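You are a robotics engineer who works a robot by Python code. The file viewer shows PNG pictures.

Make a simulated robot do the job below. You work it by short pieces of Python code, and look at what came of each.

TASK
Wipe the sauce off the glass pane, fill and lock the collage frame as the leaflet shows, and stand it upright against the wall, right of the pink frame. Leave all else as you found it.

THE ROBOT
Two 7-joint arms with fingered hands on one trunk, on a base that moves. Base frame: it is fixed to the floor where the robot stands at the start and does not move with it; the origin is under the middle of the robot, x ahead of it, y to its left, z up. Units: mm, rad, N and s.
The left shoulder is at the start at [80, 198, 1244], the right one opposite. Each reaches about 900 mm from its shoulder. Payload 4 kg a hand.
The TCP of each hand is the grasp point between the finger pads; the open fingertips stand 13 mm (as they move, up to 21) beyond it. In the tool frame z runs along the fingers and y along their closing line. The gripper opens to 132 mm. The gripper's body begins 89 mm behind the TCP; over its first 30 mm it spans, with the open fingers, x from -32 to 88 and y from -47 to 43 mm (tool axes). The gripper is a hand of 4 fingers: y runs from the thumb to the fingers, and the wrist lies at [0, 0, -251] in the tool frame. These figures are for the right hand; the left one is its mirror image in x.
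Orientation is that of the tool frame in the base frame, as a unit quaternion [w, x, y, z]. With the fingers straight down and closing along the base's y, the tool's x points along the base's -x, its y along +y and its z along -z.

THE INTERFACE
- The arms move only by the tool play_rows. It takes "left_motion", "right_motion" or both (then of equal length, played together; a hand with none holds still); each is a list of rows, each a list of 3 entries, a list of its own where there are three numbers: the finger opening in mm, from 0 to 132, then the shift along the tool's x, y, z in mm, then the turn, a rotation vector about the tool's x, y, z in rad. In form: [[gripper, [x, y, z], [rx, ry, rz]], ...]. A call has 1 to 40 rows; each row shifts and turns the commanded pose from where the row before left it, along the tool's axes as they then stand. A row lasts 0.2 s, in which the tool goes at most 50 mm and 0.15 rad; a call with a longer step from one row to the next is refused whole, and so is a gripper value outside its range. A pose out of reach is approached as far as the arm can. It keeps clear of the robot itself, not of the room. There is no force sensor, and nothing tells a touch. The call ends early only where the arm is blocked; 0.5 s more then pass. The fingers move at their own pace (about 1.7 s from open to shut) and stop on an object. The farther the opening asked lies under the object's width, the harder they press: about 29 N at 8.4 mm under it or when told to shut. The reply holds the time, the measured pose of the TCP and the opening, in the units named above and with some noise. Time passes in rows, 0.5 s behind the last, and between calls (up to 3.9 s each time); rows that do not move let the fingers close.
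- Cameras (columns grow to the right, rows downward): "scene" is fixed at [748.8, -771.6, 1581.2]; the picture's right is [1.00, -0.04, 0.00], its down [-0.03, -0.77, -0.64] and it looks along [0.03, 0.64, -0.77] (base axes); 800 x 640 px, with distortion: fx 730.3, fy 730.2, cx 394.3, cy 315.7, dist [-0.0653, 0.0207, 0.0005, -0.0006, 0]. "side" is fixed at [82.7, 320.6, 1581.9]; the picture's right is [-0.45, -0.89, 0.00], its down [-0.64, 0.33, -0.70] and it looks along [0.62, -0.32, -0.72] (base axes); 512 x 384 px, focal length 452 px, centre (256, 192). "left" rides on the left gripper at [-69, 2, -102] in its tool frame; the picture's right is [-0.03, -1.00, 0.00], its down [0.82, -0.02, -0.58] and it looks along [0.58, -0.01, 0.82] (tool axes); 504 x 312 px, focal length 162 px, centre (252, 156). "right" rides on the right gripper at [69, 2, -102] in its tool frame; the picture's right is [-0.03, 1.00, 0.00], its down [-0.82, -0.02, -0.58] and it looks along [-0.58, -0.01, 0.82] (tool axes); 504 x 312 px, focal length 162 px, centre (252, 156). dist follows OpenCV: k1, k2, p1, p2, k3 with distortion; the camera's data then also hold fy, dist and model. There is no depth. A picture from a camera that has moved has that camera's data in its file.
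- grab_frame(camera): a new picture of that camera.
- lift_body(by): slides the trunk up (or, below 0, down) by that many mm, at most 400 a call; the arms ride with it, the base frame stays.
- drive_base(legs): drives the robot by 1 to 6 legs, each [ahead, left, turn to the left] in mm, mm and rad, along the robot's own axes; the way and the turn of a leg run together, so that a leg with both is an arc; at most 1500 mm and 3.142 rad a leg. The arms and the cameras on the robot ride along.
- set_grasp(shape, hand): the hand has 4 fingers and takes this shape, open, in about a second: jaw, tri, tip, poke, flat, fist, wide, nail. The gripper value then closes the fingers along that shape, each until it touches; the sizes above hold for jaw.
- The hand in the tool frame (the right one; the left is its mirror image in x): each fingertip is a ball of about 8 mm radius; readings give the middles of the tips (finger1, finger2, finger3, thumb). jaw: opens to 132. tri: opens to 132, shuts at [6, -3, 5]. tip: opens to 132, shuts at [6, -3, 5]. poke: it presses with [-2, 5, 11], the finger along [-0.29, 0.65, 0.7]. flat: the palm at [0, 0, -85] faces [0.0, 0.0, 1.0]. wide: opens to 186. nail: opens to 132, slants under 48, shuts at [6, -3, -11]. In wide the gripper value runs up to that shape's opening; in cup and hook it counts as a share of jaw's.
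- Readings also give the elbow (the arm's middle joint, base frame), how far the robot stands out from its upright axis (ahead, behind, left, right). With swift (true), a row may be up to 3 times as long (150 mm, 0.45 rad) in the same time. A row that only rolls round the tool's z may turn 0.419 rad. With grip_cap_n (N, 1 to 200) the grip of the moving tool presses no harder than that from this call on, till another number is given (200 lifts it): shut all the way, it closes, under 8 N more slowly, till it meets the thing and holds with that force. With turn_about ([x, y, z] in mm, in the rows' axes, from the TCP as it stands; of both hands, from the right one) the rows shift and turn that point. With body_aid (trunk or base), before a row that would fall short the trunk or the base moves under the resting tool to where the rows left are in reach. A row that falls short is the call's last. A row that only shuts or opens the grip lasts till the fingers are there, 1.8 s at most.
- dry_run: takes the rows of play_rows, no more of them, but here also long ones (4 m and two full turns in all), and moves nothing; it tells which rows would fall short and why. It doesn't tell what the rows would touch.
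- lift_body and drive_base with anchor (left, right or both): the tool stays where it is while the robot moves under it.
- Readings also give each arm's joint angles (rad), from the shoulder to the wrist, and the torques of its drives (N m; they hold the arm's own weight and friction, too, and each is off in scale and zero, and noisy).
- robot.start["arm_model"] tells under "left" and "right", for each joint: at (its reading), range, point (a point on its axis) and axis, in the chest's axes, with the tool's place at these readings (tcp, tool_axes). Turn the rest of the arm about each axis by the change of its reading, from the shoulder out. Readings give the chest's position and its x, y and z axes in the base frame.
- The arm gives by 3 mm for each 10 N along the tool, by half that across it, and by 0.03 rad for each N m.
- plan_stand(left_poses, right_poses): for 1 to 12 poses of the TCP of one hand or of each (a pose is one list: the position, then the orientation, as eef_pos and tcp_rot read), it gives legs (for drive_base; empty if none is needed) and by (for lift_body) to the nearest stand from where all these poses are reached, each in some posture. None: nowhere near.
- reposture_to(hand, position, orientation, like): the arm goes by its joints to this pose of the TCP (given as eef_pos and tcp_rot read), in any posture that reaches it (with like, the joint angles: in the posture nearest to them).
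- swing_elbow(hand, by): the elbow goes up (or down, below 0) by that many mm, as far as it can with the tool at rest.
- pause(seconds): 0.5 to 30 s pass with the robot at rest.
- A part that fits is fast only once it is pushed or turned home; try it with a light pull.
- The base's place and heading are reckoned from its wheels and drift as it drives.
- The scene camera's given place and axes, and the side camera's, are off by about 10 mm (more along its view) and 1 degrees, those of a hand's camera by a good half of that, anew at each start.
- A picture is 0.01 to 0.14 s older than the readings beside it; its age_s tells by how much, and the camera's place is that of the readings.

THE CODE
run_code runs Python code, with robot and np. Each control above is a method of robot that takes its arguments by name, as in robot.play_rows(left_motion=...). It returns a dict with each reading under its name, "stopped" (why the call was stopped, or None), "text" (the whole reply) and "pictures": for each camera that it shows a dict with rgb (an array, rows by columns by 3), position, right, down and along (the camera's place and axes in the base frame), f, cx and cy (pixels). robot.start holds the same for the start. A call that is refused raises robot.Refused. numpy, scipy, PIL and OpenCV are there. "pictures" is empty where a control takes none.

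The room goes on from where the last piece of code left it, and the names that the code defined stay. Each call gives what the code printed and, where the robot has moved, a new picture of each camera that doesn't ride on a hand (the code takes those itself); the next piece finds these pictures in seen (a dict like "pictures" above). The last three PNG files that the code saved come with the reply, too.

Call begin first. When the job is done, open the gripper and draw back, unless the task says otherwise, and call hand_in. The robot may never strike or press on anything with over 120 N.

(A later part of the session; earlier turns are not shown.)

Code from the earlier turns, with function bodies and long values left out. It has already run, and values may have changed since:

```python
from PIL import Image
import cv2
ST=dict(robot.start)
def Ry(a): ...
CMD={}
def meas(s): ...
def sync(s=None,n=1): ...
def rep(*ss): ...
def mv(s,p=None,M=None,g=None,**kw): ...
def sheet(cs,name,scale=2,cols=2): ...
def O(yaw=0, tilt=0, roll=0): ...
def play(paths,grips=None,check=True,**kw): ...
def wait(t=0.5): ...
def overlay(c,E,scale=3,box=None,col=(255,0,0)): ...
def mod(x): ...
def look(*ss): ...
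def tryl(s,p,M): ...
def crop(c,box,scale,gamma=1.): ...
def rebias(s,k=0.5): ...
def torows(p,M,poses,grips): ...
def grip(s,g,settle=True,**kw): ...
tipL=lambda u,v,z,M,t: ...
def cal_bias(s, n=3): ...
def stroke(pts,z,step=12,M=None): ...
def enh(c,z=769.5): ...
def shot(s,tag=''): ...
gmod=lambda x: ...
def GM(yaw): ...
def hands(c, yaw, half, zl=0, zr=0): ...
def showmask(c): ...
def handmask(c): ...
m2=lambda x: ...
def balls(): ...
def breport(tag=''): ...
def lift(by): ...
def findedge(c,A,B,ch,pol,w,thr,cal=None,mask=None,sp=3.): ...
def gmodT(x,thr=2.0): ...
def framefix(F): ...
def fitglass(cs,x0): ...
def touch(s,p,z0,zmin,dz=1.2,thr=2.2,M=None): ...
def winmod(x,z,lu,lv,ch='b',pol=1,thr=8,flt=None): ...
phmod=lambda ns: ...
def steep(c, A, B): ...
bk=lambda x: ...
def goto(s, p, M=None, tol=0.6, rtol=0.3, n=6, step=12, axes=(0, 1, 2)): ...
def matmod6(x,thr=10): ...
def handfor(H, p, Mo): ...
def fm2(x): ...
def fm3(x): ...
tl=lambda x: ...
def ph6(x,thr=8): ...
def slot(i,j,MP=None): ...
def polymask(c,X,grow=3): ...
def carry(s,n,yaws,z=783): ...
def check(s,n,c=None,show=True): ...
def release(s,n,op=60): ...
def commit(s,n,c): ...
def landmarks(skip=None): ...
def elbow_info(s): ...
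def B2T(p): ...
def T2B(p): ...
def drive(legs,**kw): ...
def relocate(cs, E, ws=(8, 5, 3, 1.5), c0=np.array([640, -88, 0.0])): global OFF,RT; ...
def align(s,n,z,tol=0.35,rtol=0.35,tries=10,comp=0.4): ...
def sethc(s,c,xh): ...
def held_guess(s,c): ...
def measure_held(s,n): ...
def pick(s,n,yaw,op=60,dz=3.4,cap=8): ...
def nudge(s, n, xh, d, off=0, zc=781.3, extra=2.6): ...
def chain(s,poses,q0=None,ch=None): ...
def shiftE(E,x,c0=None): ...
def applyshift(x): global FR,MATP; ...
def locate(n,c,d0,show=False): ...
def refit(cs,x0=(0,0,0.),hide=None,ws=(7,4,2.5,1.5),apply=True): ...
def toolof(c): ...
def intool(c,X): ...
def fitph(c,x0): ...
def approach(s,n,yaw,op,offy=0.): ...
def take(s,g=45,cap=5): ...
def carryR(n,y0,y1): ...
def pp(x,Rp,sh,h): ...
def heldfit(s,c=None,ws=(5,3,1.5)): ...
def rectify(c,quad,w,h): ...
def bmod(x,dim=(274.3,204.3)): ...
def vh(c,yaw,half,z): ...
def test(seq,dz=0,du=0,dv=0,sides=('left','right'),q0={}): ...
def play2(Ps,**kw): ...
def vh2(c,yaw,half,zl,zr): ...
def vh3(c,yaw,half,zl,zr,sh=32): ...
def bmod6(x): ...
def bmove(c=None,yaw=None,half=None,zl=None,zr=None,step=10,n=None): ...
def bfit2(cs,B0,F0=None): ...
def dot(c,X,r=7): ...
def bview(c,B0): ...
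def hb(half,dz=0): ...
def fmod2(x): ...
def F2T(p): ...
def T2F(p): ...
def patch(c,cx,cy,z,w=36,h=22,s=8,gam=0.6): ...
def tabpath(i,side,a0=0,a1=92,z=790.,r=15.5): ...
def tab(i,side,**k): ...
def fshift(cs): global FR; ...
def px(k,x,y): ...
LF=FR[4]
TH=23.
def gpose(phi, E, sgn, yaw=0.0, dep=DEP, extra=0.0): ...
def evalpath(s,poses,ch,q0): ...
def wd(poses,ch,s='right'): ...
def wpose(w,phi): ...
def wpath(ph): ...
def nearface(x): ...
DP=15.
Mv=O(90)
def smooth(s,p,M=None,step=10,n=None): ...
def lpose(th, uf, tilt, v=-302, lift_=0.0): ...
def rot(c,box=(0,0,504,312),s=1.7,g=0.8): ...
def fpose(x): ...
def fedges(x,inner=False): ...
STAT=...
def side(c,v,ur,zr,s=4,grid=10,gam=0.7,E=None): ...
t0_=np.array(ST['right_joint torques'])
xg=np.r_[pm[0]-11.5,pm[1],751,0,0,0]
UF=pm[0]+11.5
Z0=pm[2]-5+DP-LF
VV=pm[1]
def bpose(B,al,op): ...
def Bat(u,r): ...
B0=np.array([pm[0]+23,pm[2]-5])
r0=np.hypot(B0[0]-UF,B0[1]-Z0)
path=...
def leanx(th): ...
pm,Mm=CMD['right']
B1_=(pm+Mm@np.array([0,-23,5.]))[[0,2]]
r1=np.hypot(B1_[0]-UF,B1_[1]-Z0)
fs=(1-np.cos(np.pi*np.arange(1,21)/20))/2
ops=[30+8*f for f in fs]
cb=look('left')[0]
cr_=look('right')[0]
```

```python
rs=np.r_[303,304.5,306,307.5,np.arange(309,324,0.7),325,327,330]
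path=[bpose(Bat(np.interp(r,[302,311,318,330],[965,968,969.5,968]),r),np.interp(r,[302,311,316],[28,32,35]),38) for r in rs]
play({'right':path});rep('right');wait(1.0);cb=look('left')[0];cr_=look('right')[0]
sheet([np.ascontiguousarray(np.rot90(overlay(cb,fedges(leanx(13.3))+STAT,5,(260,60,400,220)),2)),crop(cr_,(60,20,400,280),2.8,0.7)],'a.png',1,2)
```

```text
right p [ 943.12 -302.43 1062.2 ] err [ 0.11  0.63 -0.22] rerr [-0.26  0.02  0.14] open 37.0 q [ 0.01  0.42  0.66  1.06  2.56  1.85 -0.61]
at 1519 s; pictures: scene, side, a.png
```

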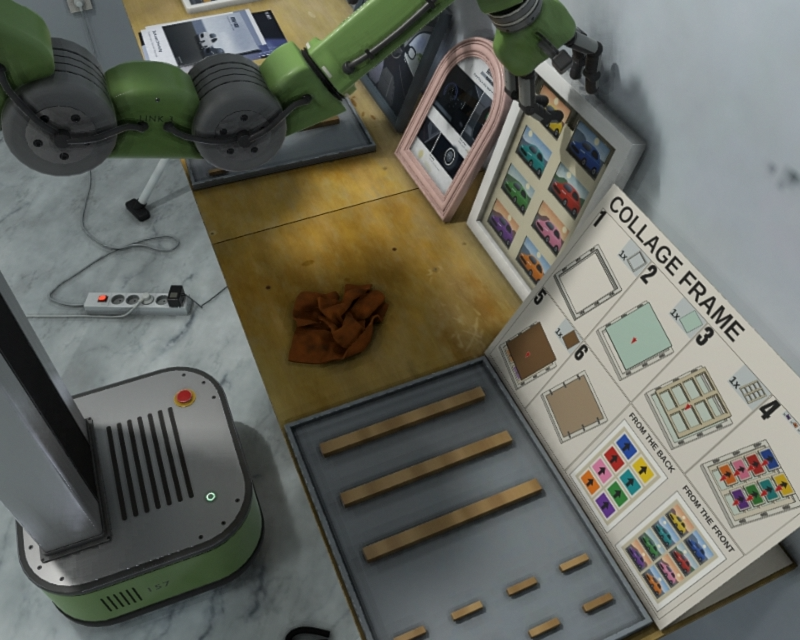

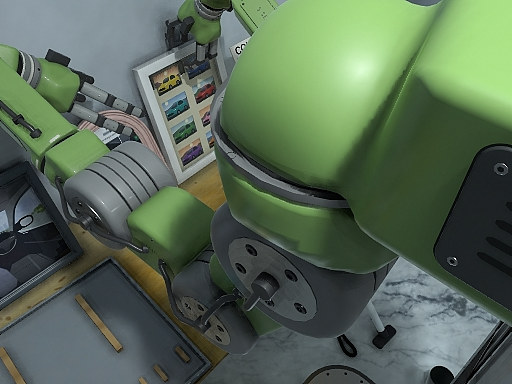

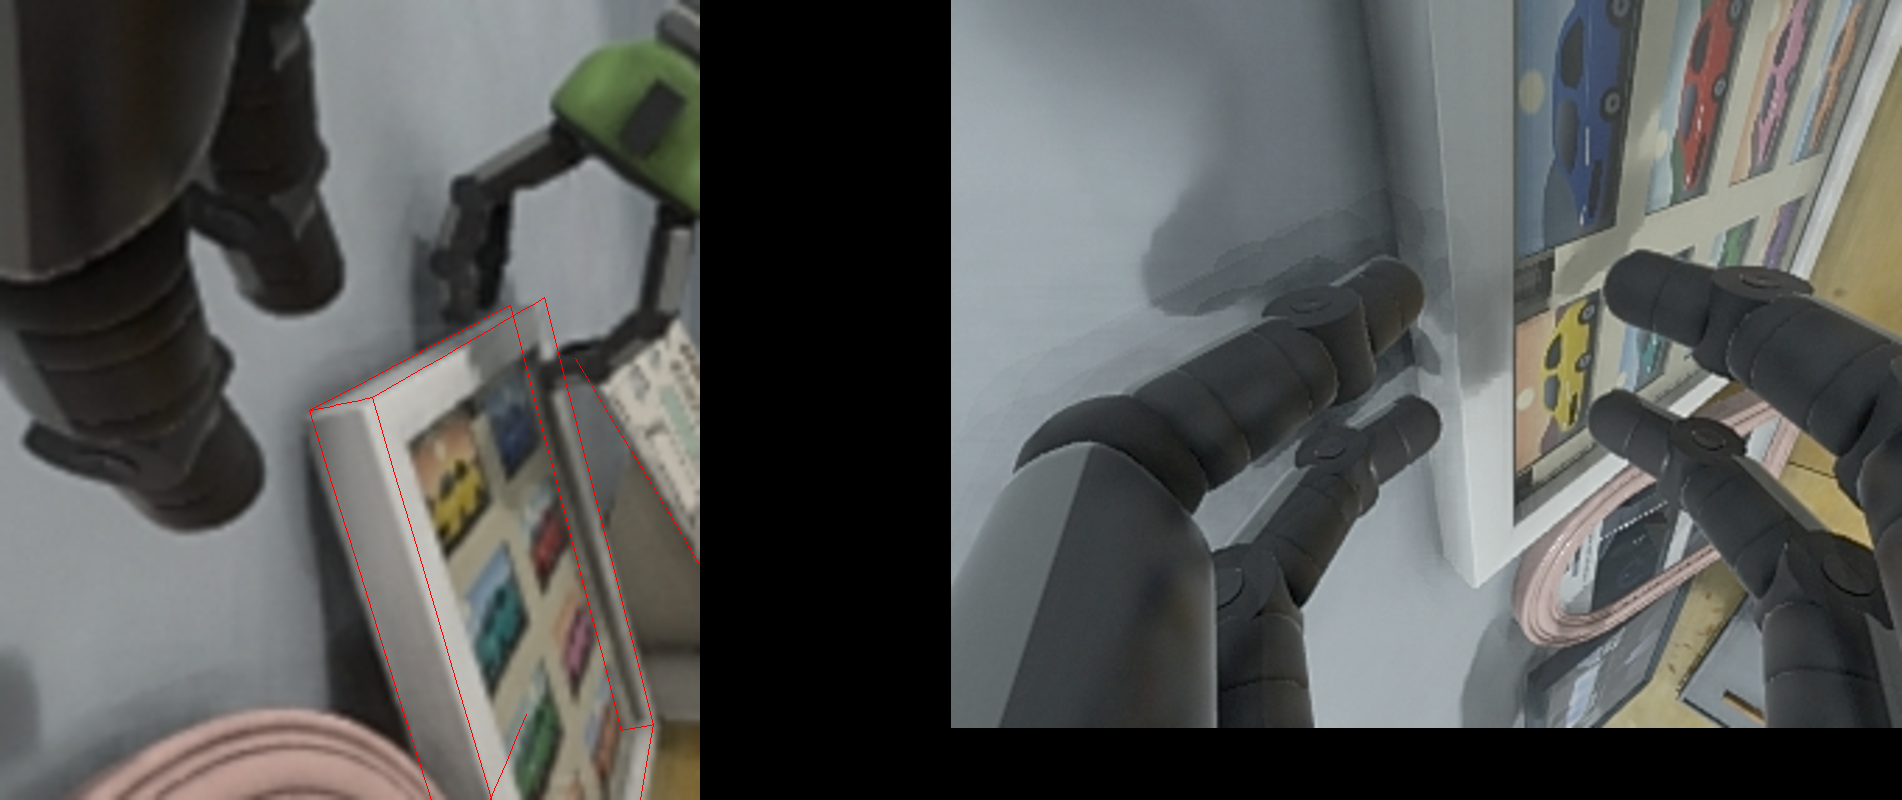

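```python
p=CMD['right'][0];smooth('right',p+[-25,0,25],step=8);smooth('right',p+[-130,0,30],step=15);grip('right',132)
s1=shot('scene');l1=look('left')[0];wait(20);s2=shot('scene');l2=look('left')[0]
d=np.abs(cv2.GaussianBlur(s1['rgb'].astype(np.float32),(0,0),1)-cv2.GaussianBlur(s2['rgb'].astype(np.float32),(0,0),1)).max(2);print('scene change',d[60:310,460:660].max(),np.percentile(d[60:310,460:660],99.5))
mv('left',[780,-10,1090],O(-260,40),step=20);mv('left',[690,40,1000],O(-215,35),step=25);mv('left',[660,150,980],O(-180,10),step=25)
f1=tryl('right',[780,-302,1020],O(45,-20));f1=tryl('right',[800,-302,960],O(0,-42))
sheet([rot(f1,(100,30,404,260),4.2,0.8)],'a.png',1,1)
```

```text
scene change 2.0878296 1.4127831
at 1559 s; pictures: scene, side, a.png
```

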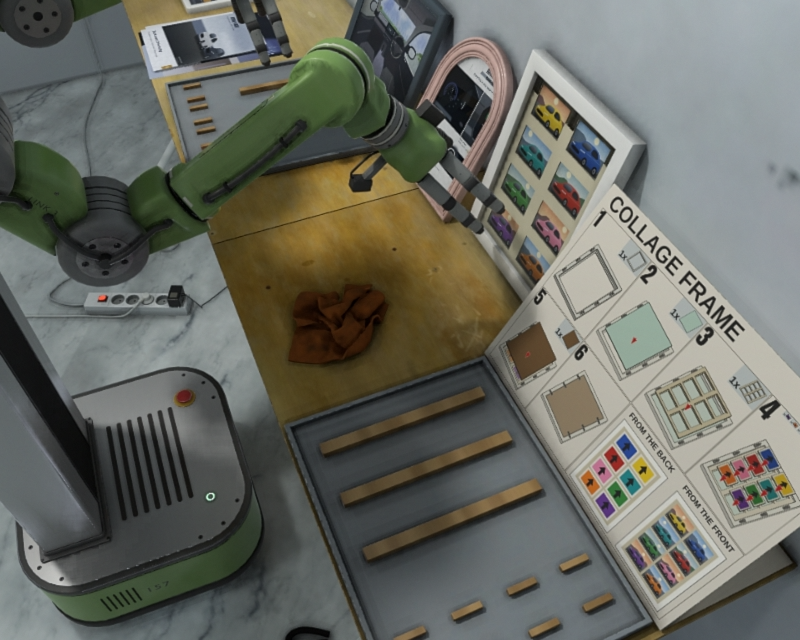

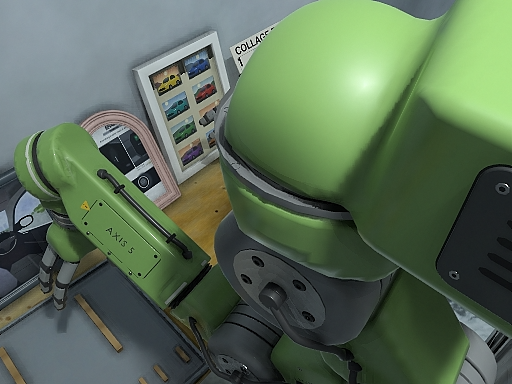

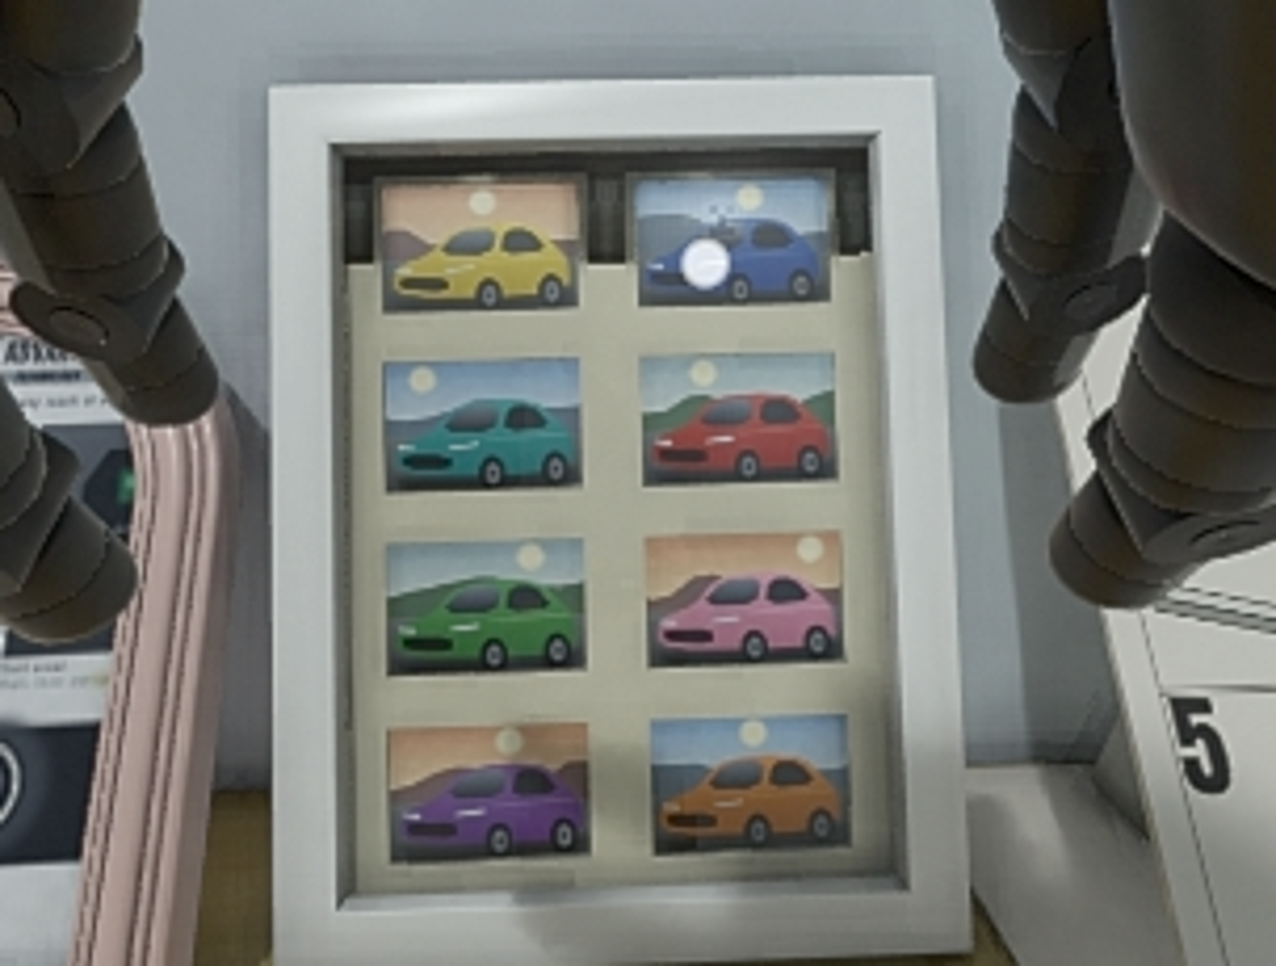

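```python
mv('right',[700,-320,980],O(0,-10),step=25)
t1=tryl('left',[760,60,1080],O(-250,35));t1=tryl('left',[872,-40,1110],O(-270,35))
mv('left',[760,60,1080],O(-250,35),step=25);mv('left',[660,200,1000],O(-150,0),step=25);mv('right',[660,-400,1000],O(0),step=25)
drive([[-230,0,0]])
s3=shot('scene');st=robot.start['pictures']['scene']['rgb']
Image.fromarray(np.hstack([st,s3['rgb']])).save('a.png')
o_,M_=fpose(leanx(13.5));TB=[(o_+M_@np.array([TH+12,sg*106.5,LF/2+k]),o_+M_@np.array([TH+12,sg*91.5,LF/2+k])) for sg in (1,-1) for k in (-100,0,100)]
if t1: sheet([np.ascontiguousarray(np.rot90(overlay(t1,TB[:3],6,(235,10,335,190)),2)),rot(t1,(235,10,335,190),6,0.6)],'b.png',1,2)
```

```text
base [-19.43 -95.07   0.  ] heading -0.79
at 1576 s; pictures: scene, side, a.png, b.png
```

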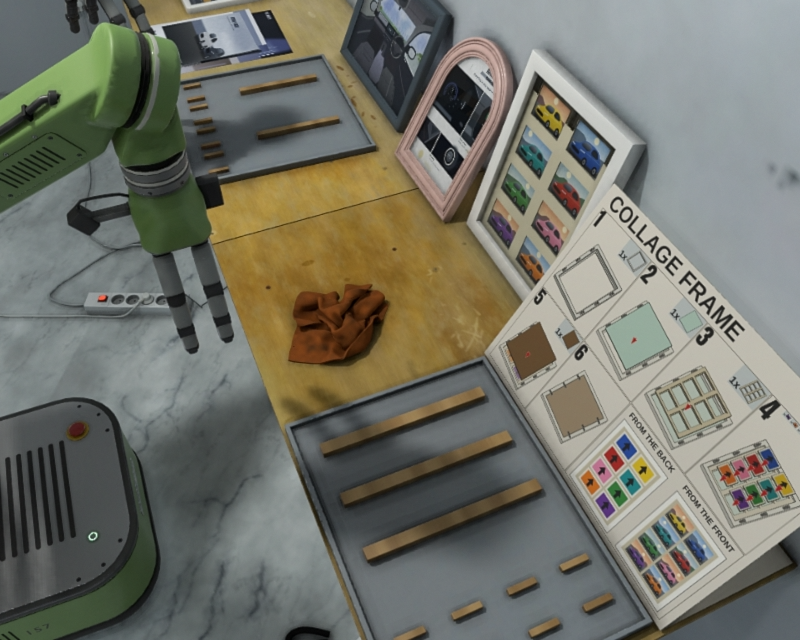

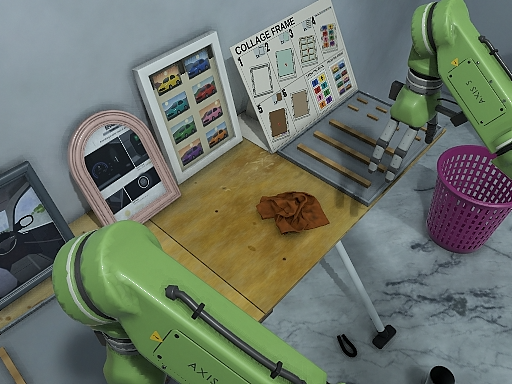

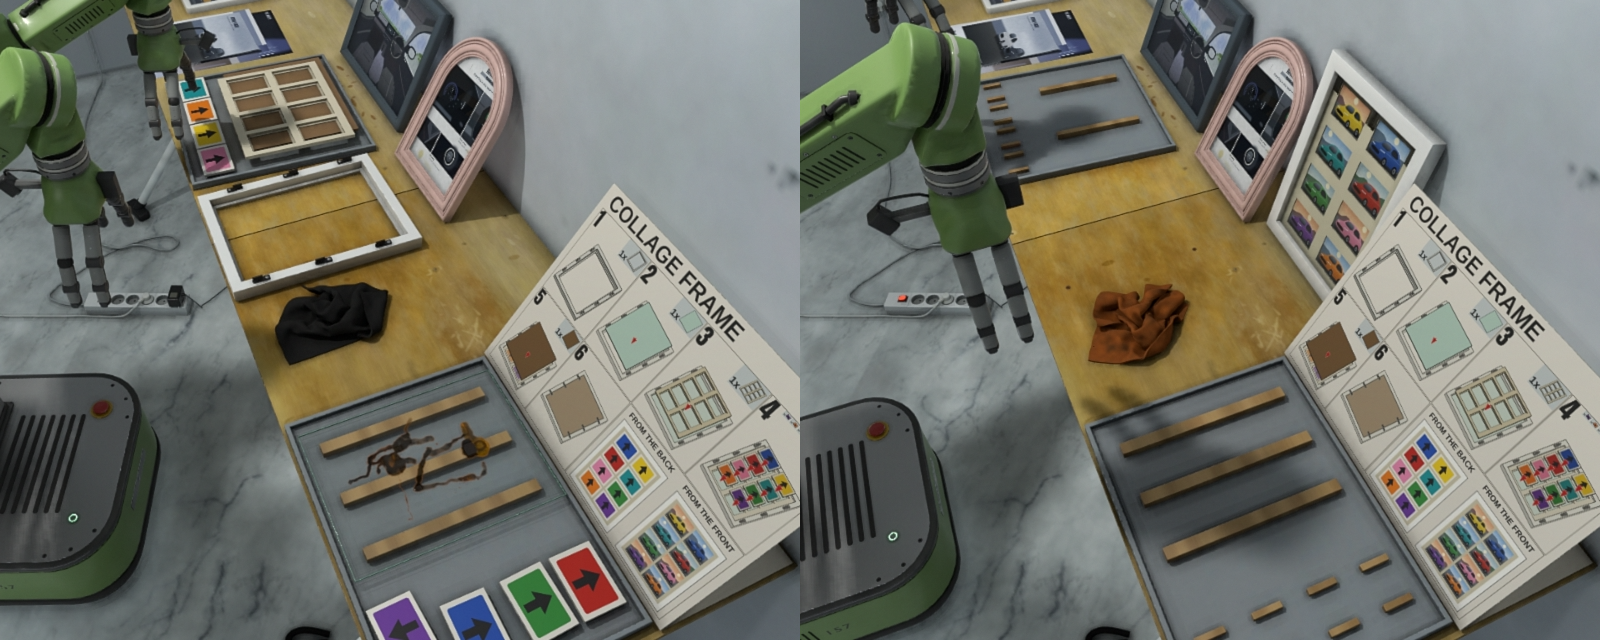

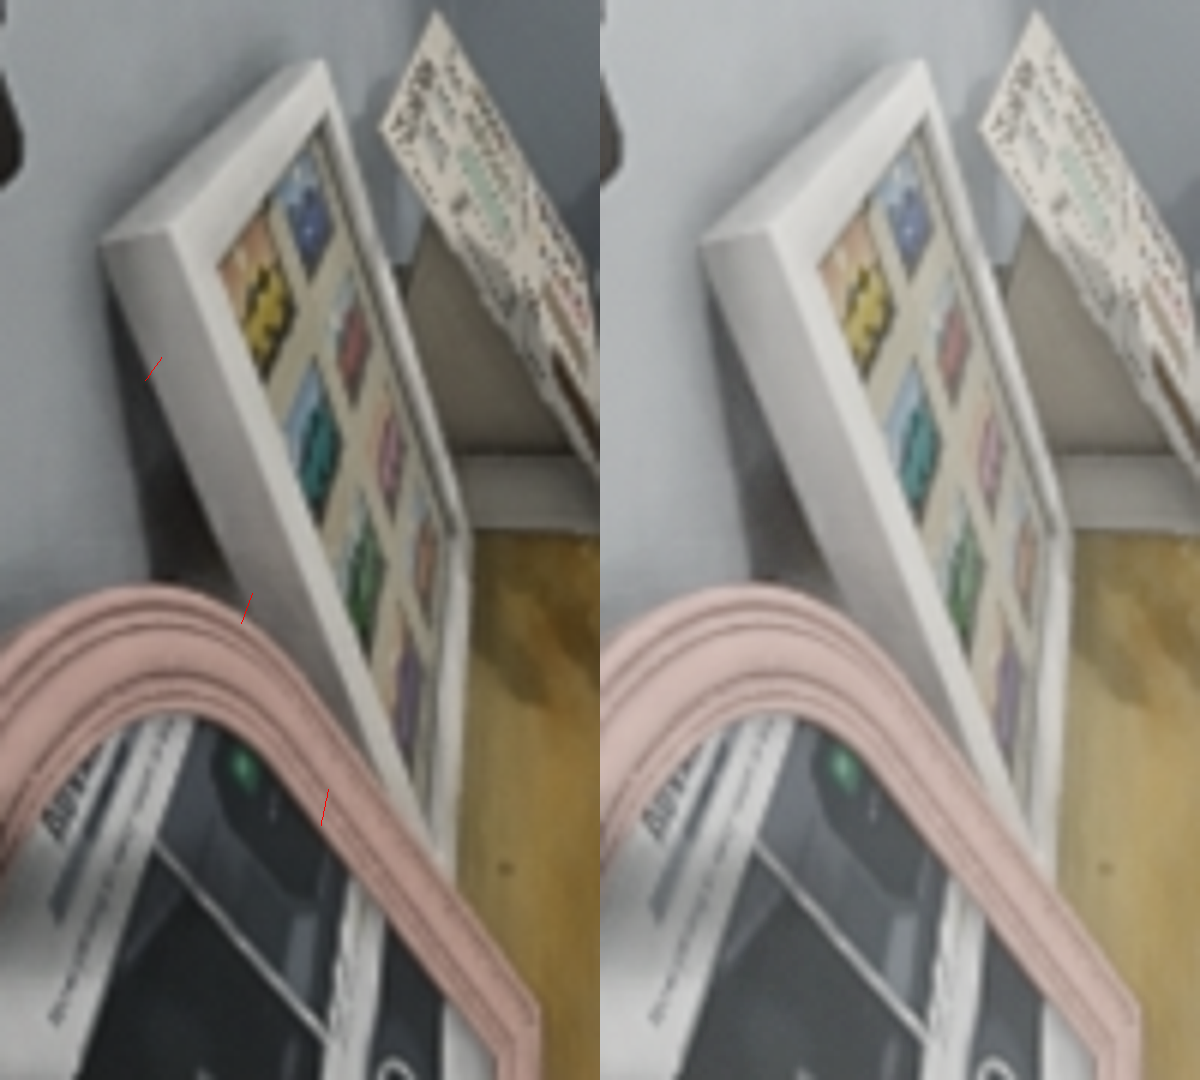

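```python
from PIL import Image
r = robot.pause(seconds=1.0)
print(r['text'][:1500])
for cam in ['scene','side']:
    g = robot.grab_frame(camera=cam)
    p = g['pictures'][cam]
    im = Image.fromarray(np.asarray(p['rgb']).astype('uint8'))
    im = im.resize((im.width*2, im.height*2), Image.LANCZOS)
    im.save(f'final_{cam}.png')
```

```text
time_s: 1577.0
left_eef_pos: [340.3, 336.0, 998.9]
left_tcp_rot: [-0.001, 0.907, 0.421, -0.001]
left_opening: 131.7
left_shape: jaw
left_fingertips: [[-18.5, 73.7, 6.1], [18.0, 73.8, 4.2], [18.2, -74.4, 5.5], [-19.5, -74.7, 4.2]]
left_joint angles: [0.267, -0.473, 1.599, 0.892, 1.159, -2.712, -0.147]
left_joint torques: [0.07, 10.49, 16.39, 4.74, 0.14, -0.11, 0.06]
left_elbow: [99.8, 169.5, 1151.8]
right_eef_pos: [546.0, -225.8, 999.2]
right_tcp_rot: [0.002, -0.173, 0.985, 0.0]
right_opening: 130.6
right_shape: jaw
right_fingertips: [[17.8, 73.9, 5.6], [-17.7, 74.1, 4.9], [-17.8, -74.0, 5.0], [18.0, -74.2, 5.2]]
right_joint angles: [0.269, -0.403, 1.504, 0.946, 1.915, 2.789, 0.065]
right_joint torques: [-0.79, 8.68, 13.59, 7.13, 0.19, 0.21, 0.14]
right_elbow: [256.1, -248.3, 1143.8]
trunk travel left (down, up): [-751.0, 89.0]
robot x, y, heading: [16.8, -94.3, 0.334]
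stands out: [515.0, 275.0, 384.0, 384.0]
chest position: [18.3, -93.1, 1342.2]
chest axes: [[0.9434, 0.3317, -0.0019], [-0.3318, 0.9434, 0.0], [0.0018, 0.0006, 1.0]]
at 1577 s; pictures: scene, side, final_scene.png, final_side.png
```

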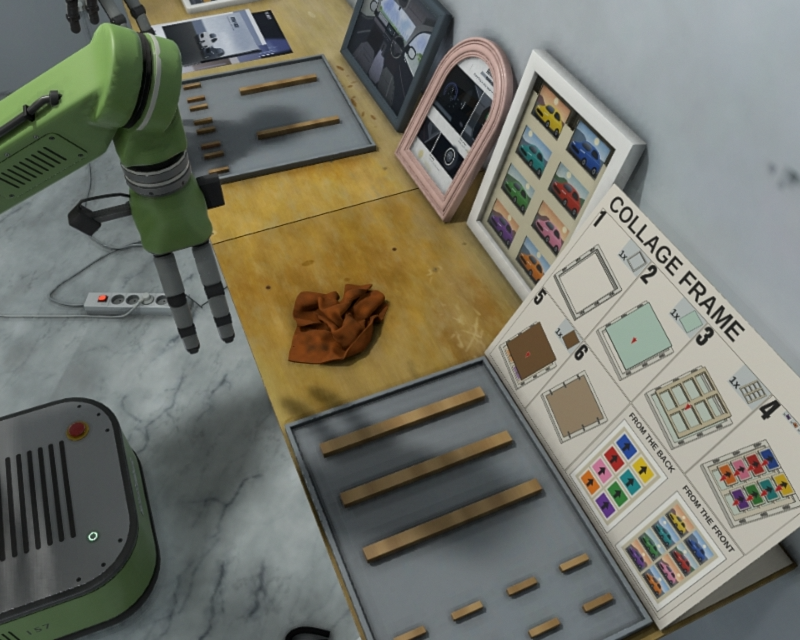

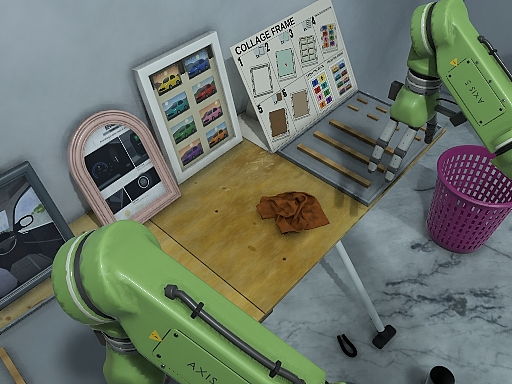

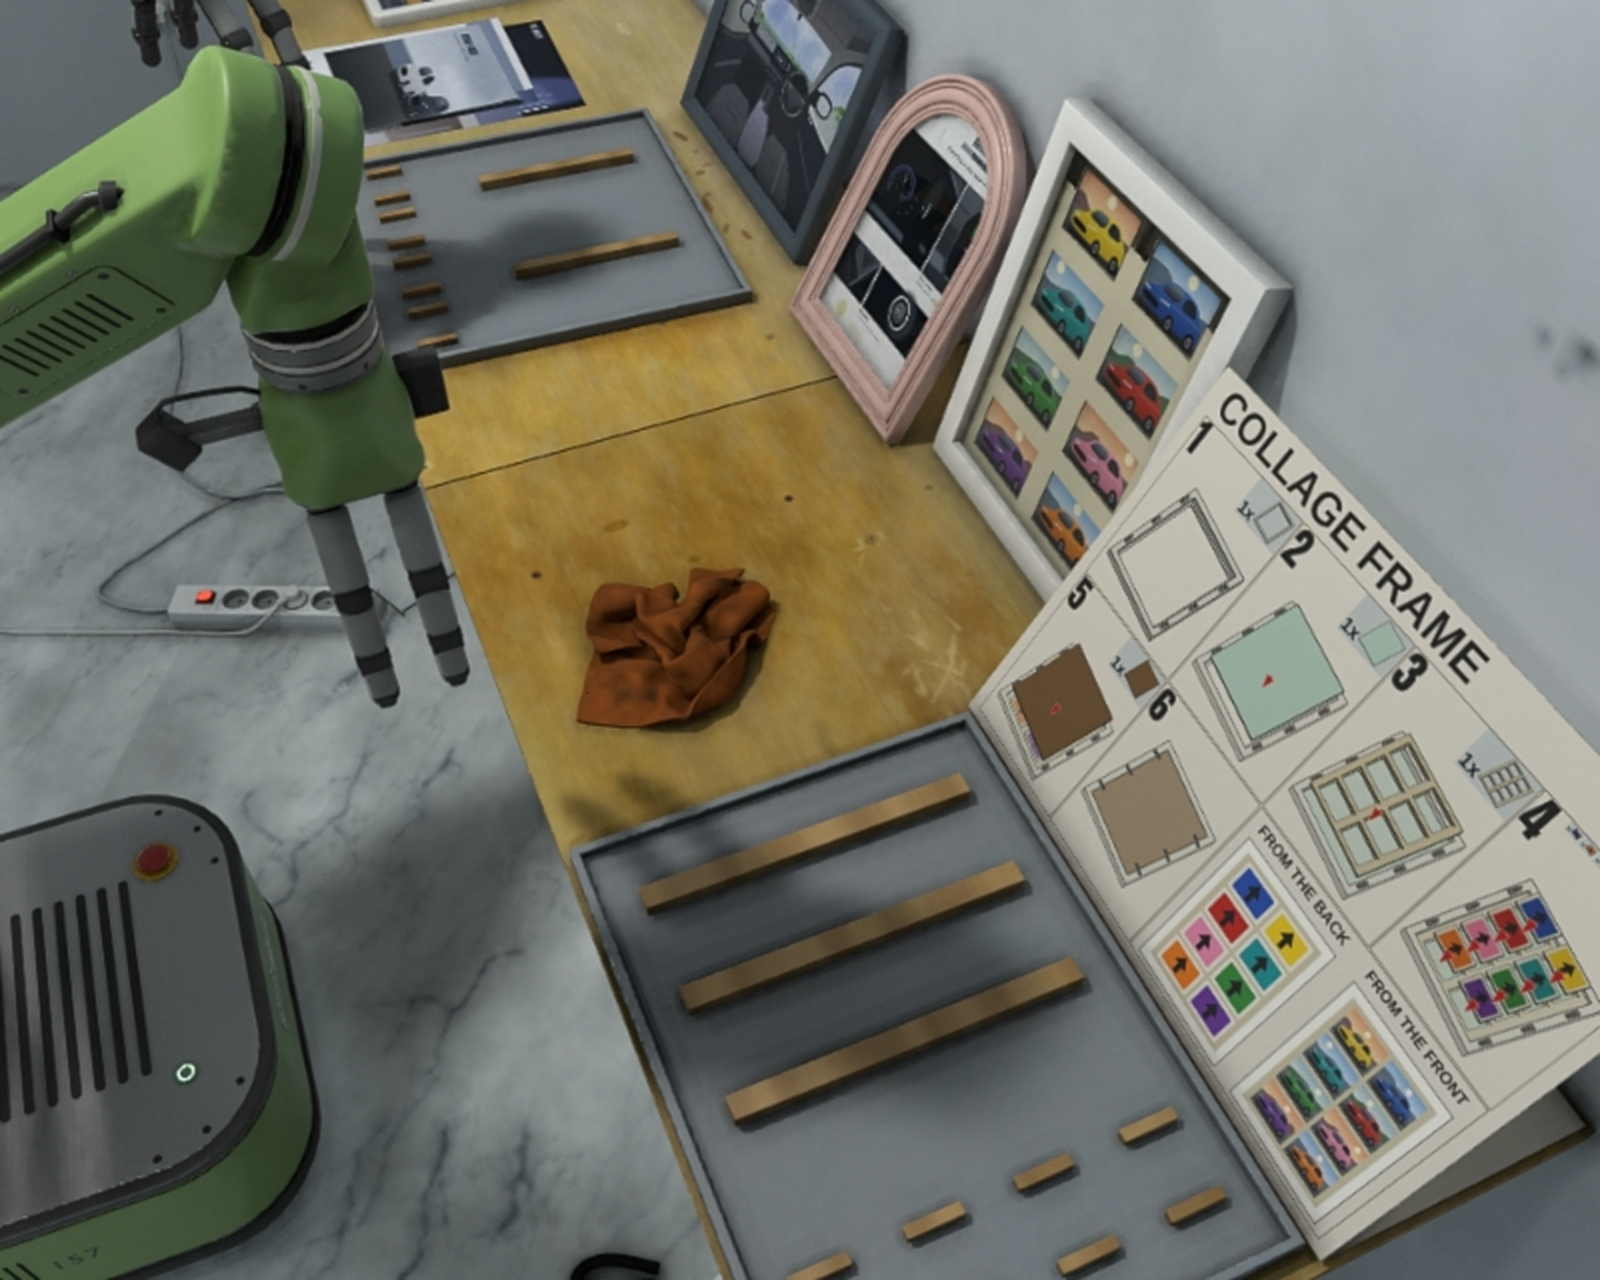

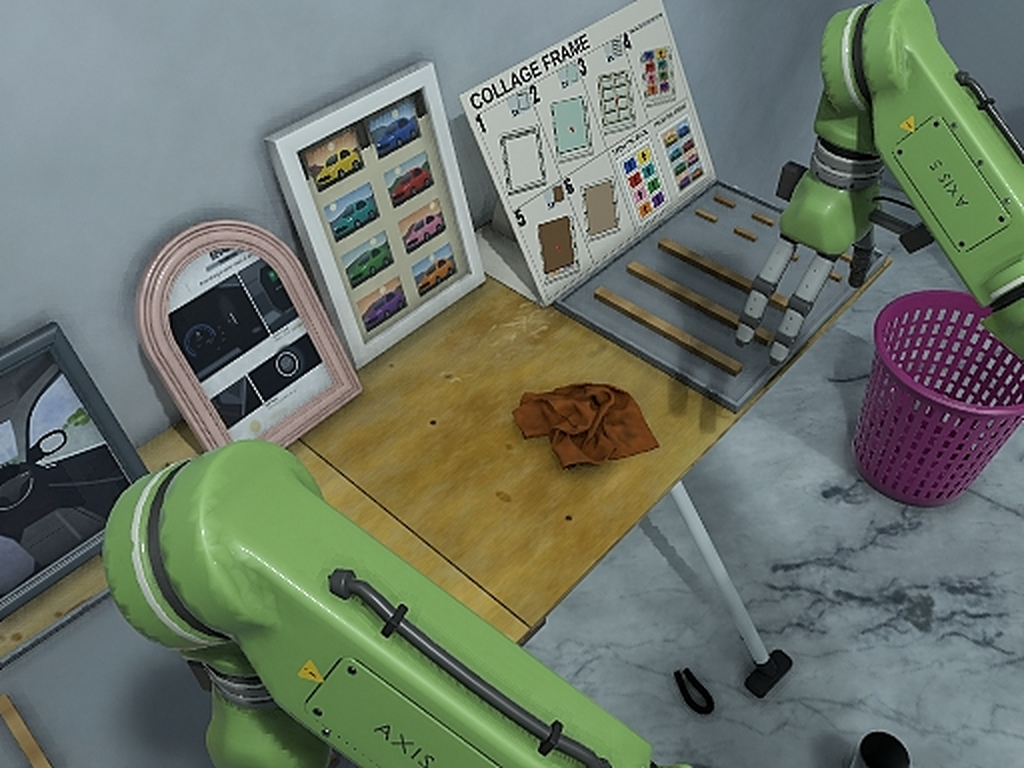

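```python
def avg(cam, n=6):
    a = [np.asarray(robot.grab_frame(camera=cam)['pictures'][cam]['rgb']).astype(float) for _ in range(n)]
    return np.mean(a,0)
a = avg('scene'); b = avg('side')
def sv(a, box, s, name, gam=0.7):
    x0,y0,x1,y1 = box
    c = (255*(a[y0:y1,x0:x1]/255)**gam).clip(0,255).astype('uint8')
    Image.fromarray(c).resize(((x1-x0)*s,(y1-y0)*s), Image.BICUBIC).save(name)
sv(a,(460,40,660,300),5,'z_scene.png')
sv(b,(125,20,255,190),7,'z_side.png')
```

```text
at 1577 s; pictures: z_scene.png, z_side.png
```

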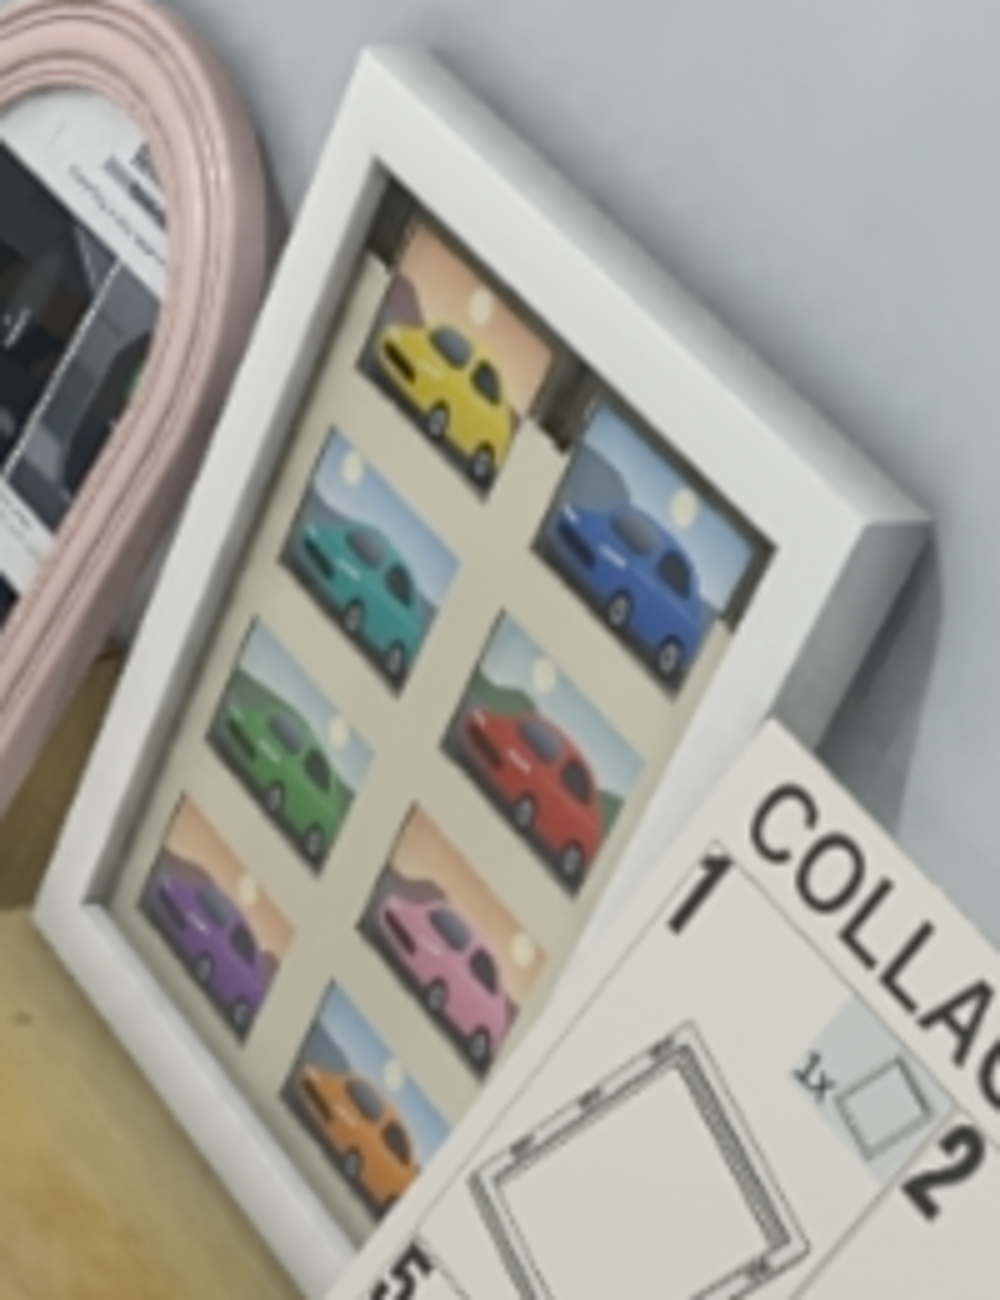

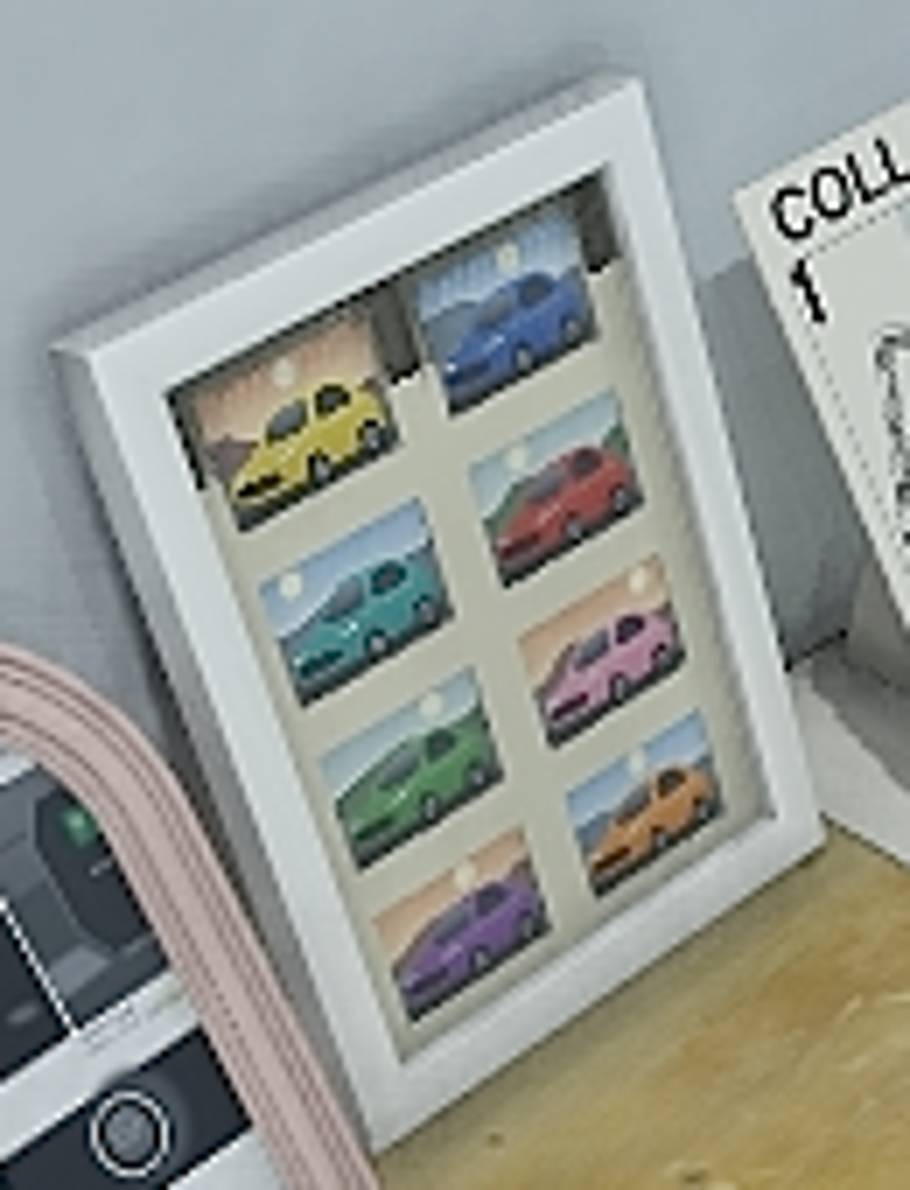

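Request:
hand_in()

```text
Handed in.
```

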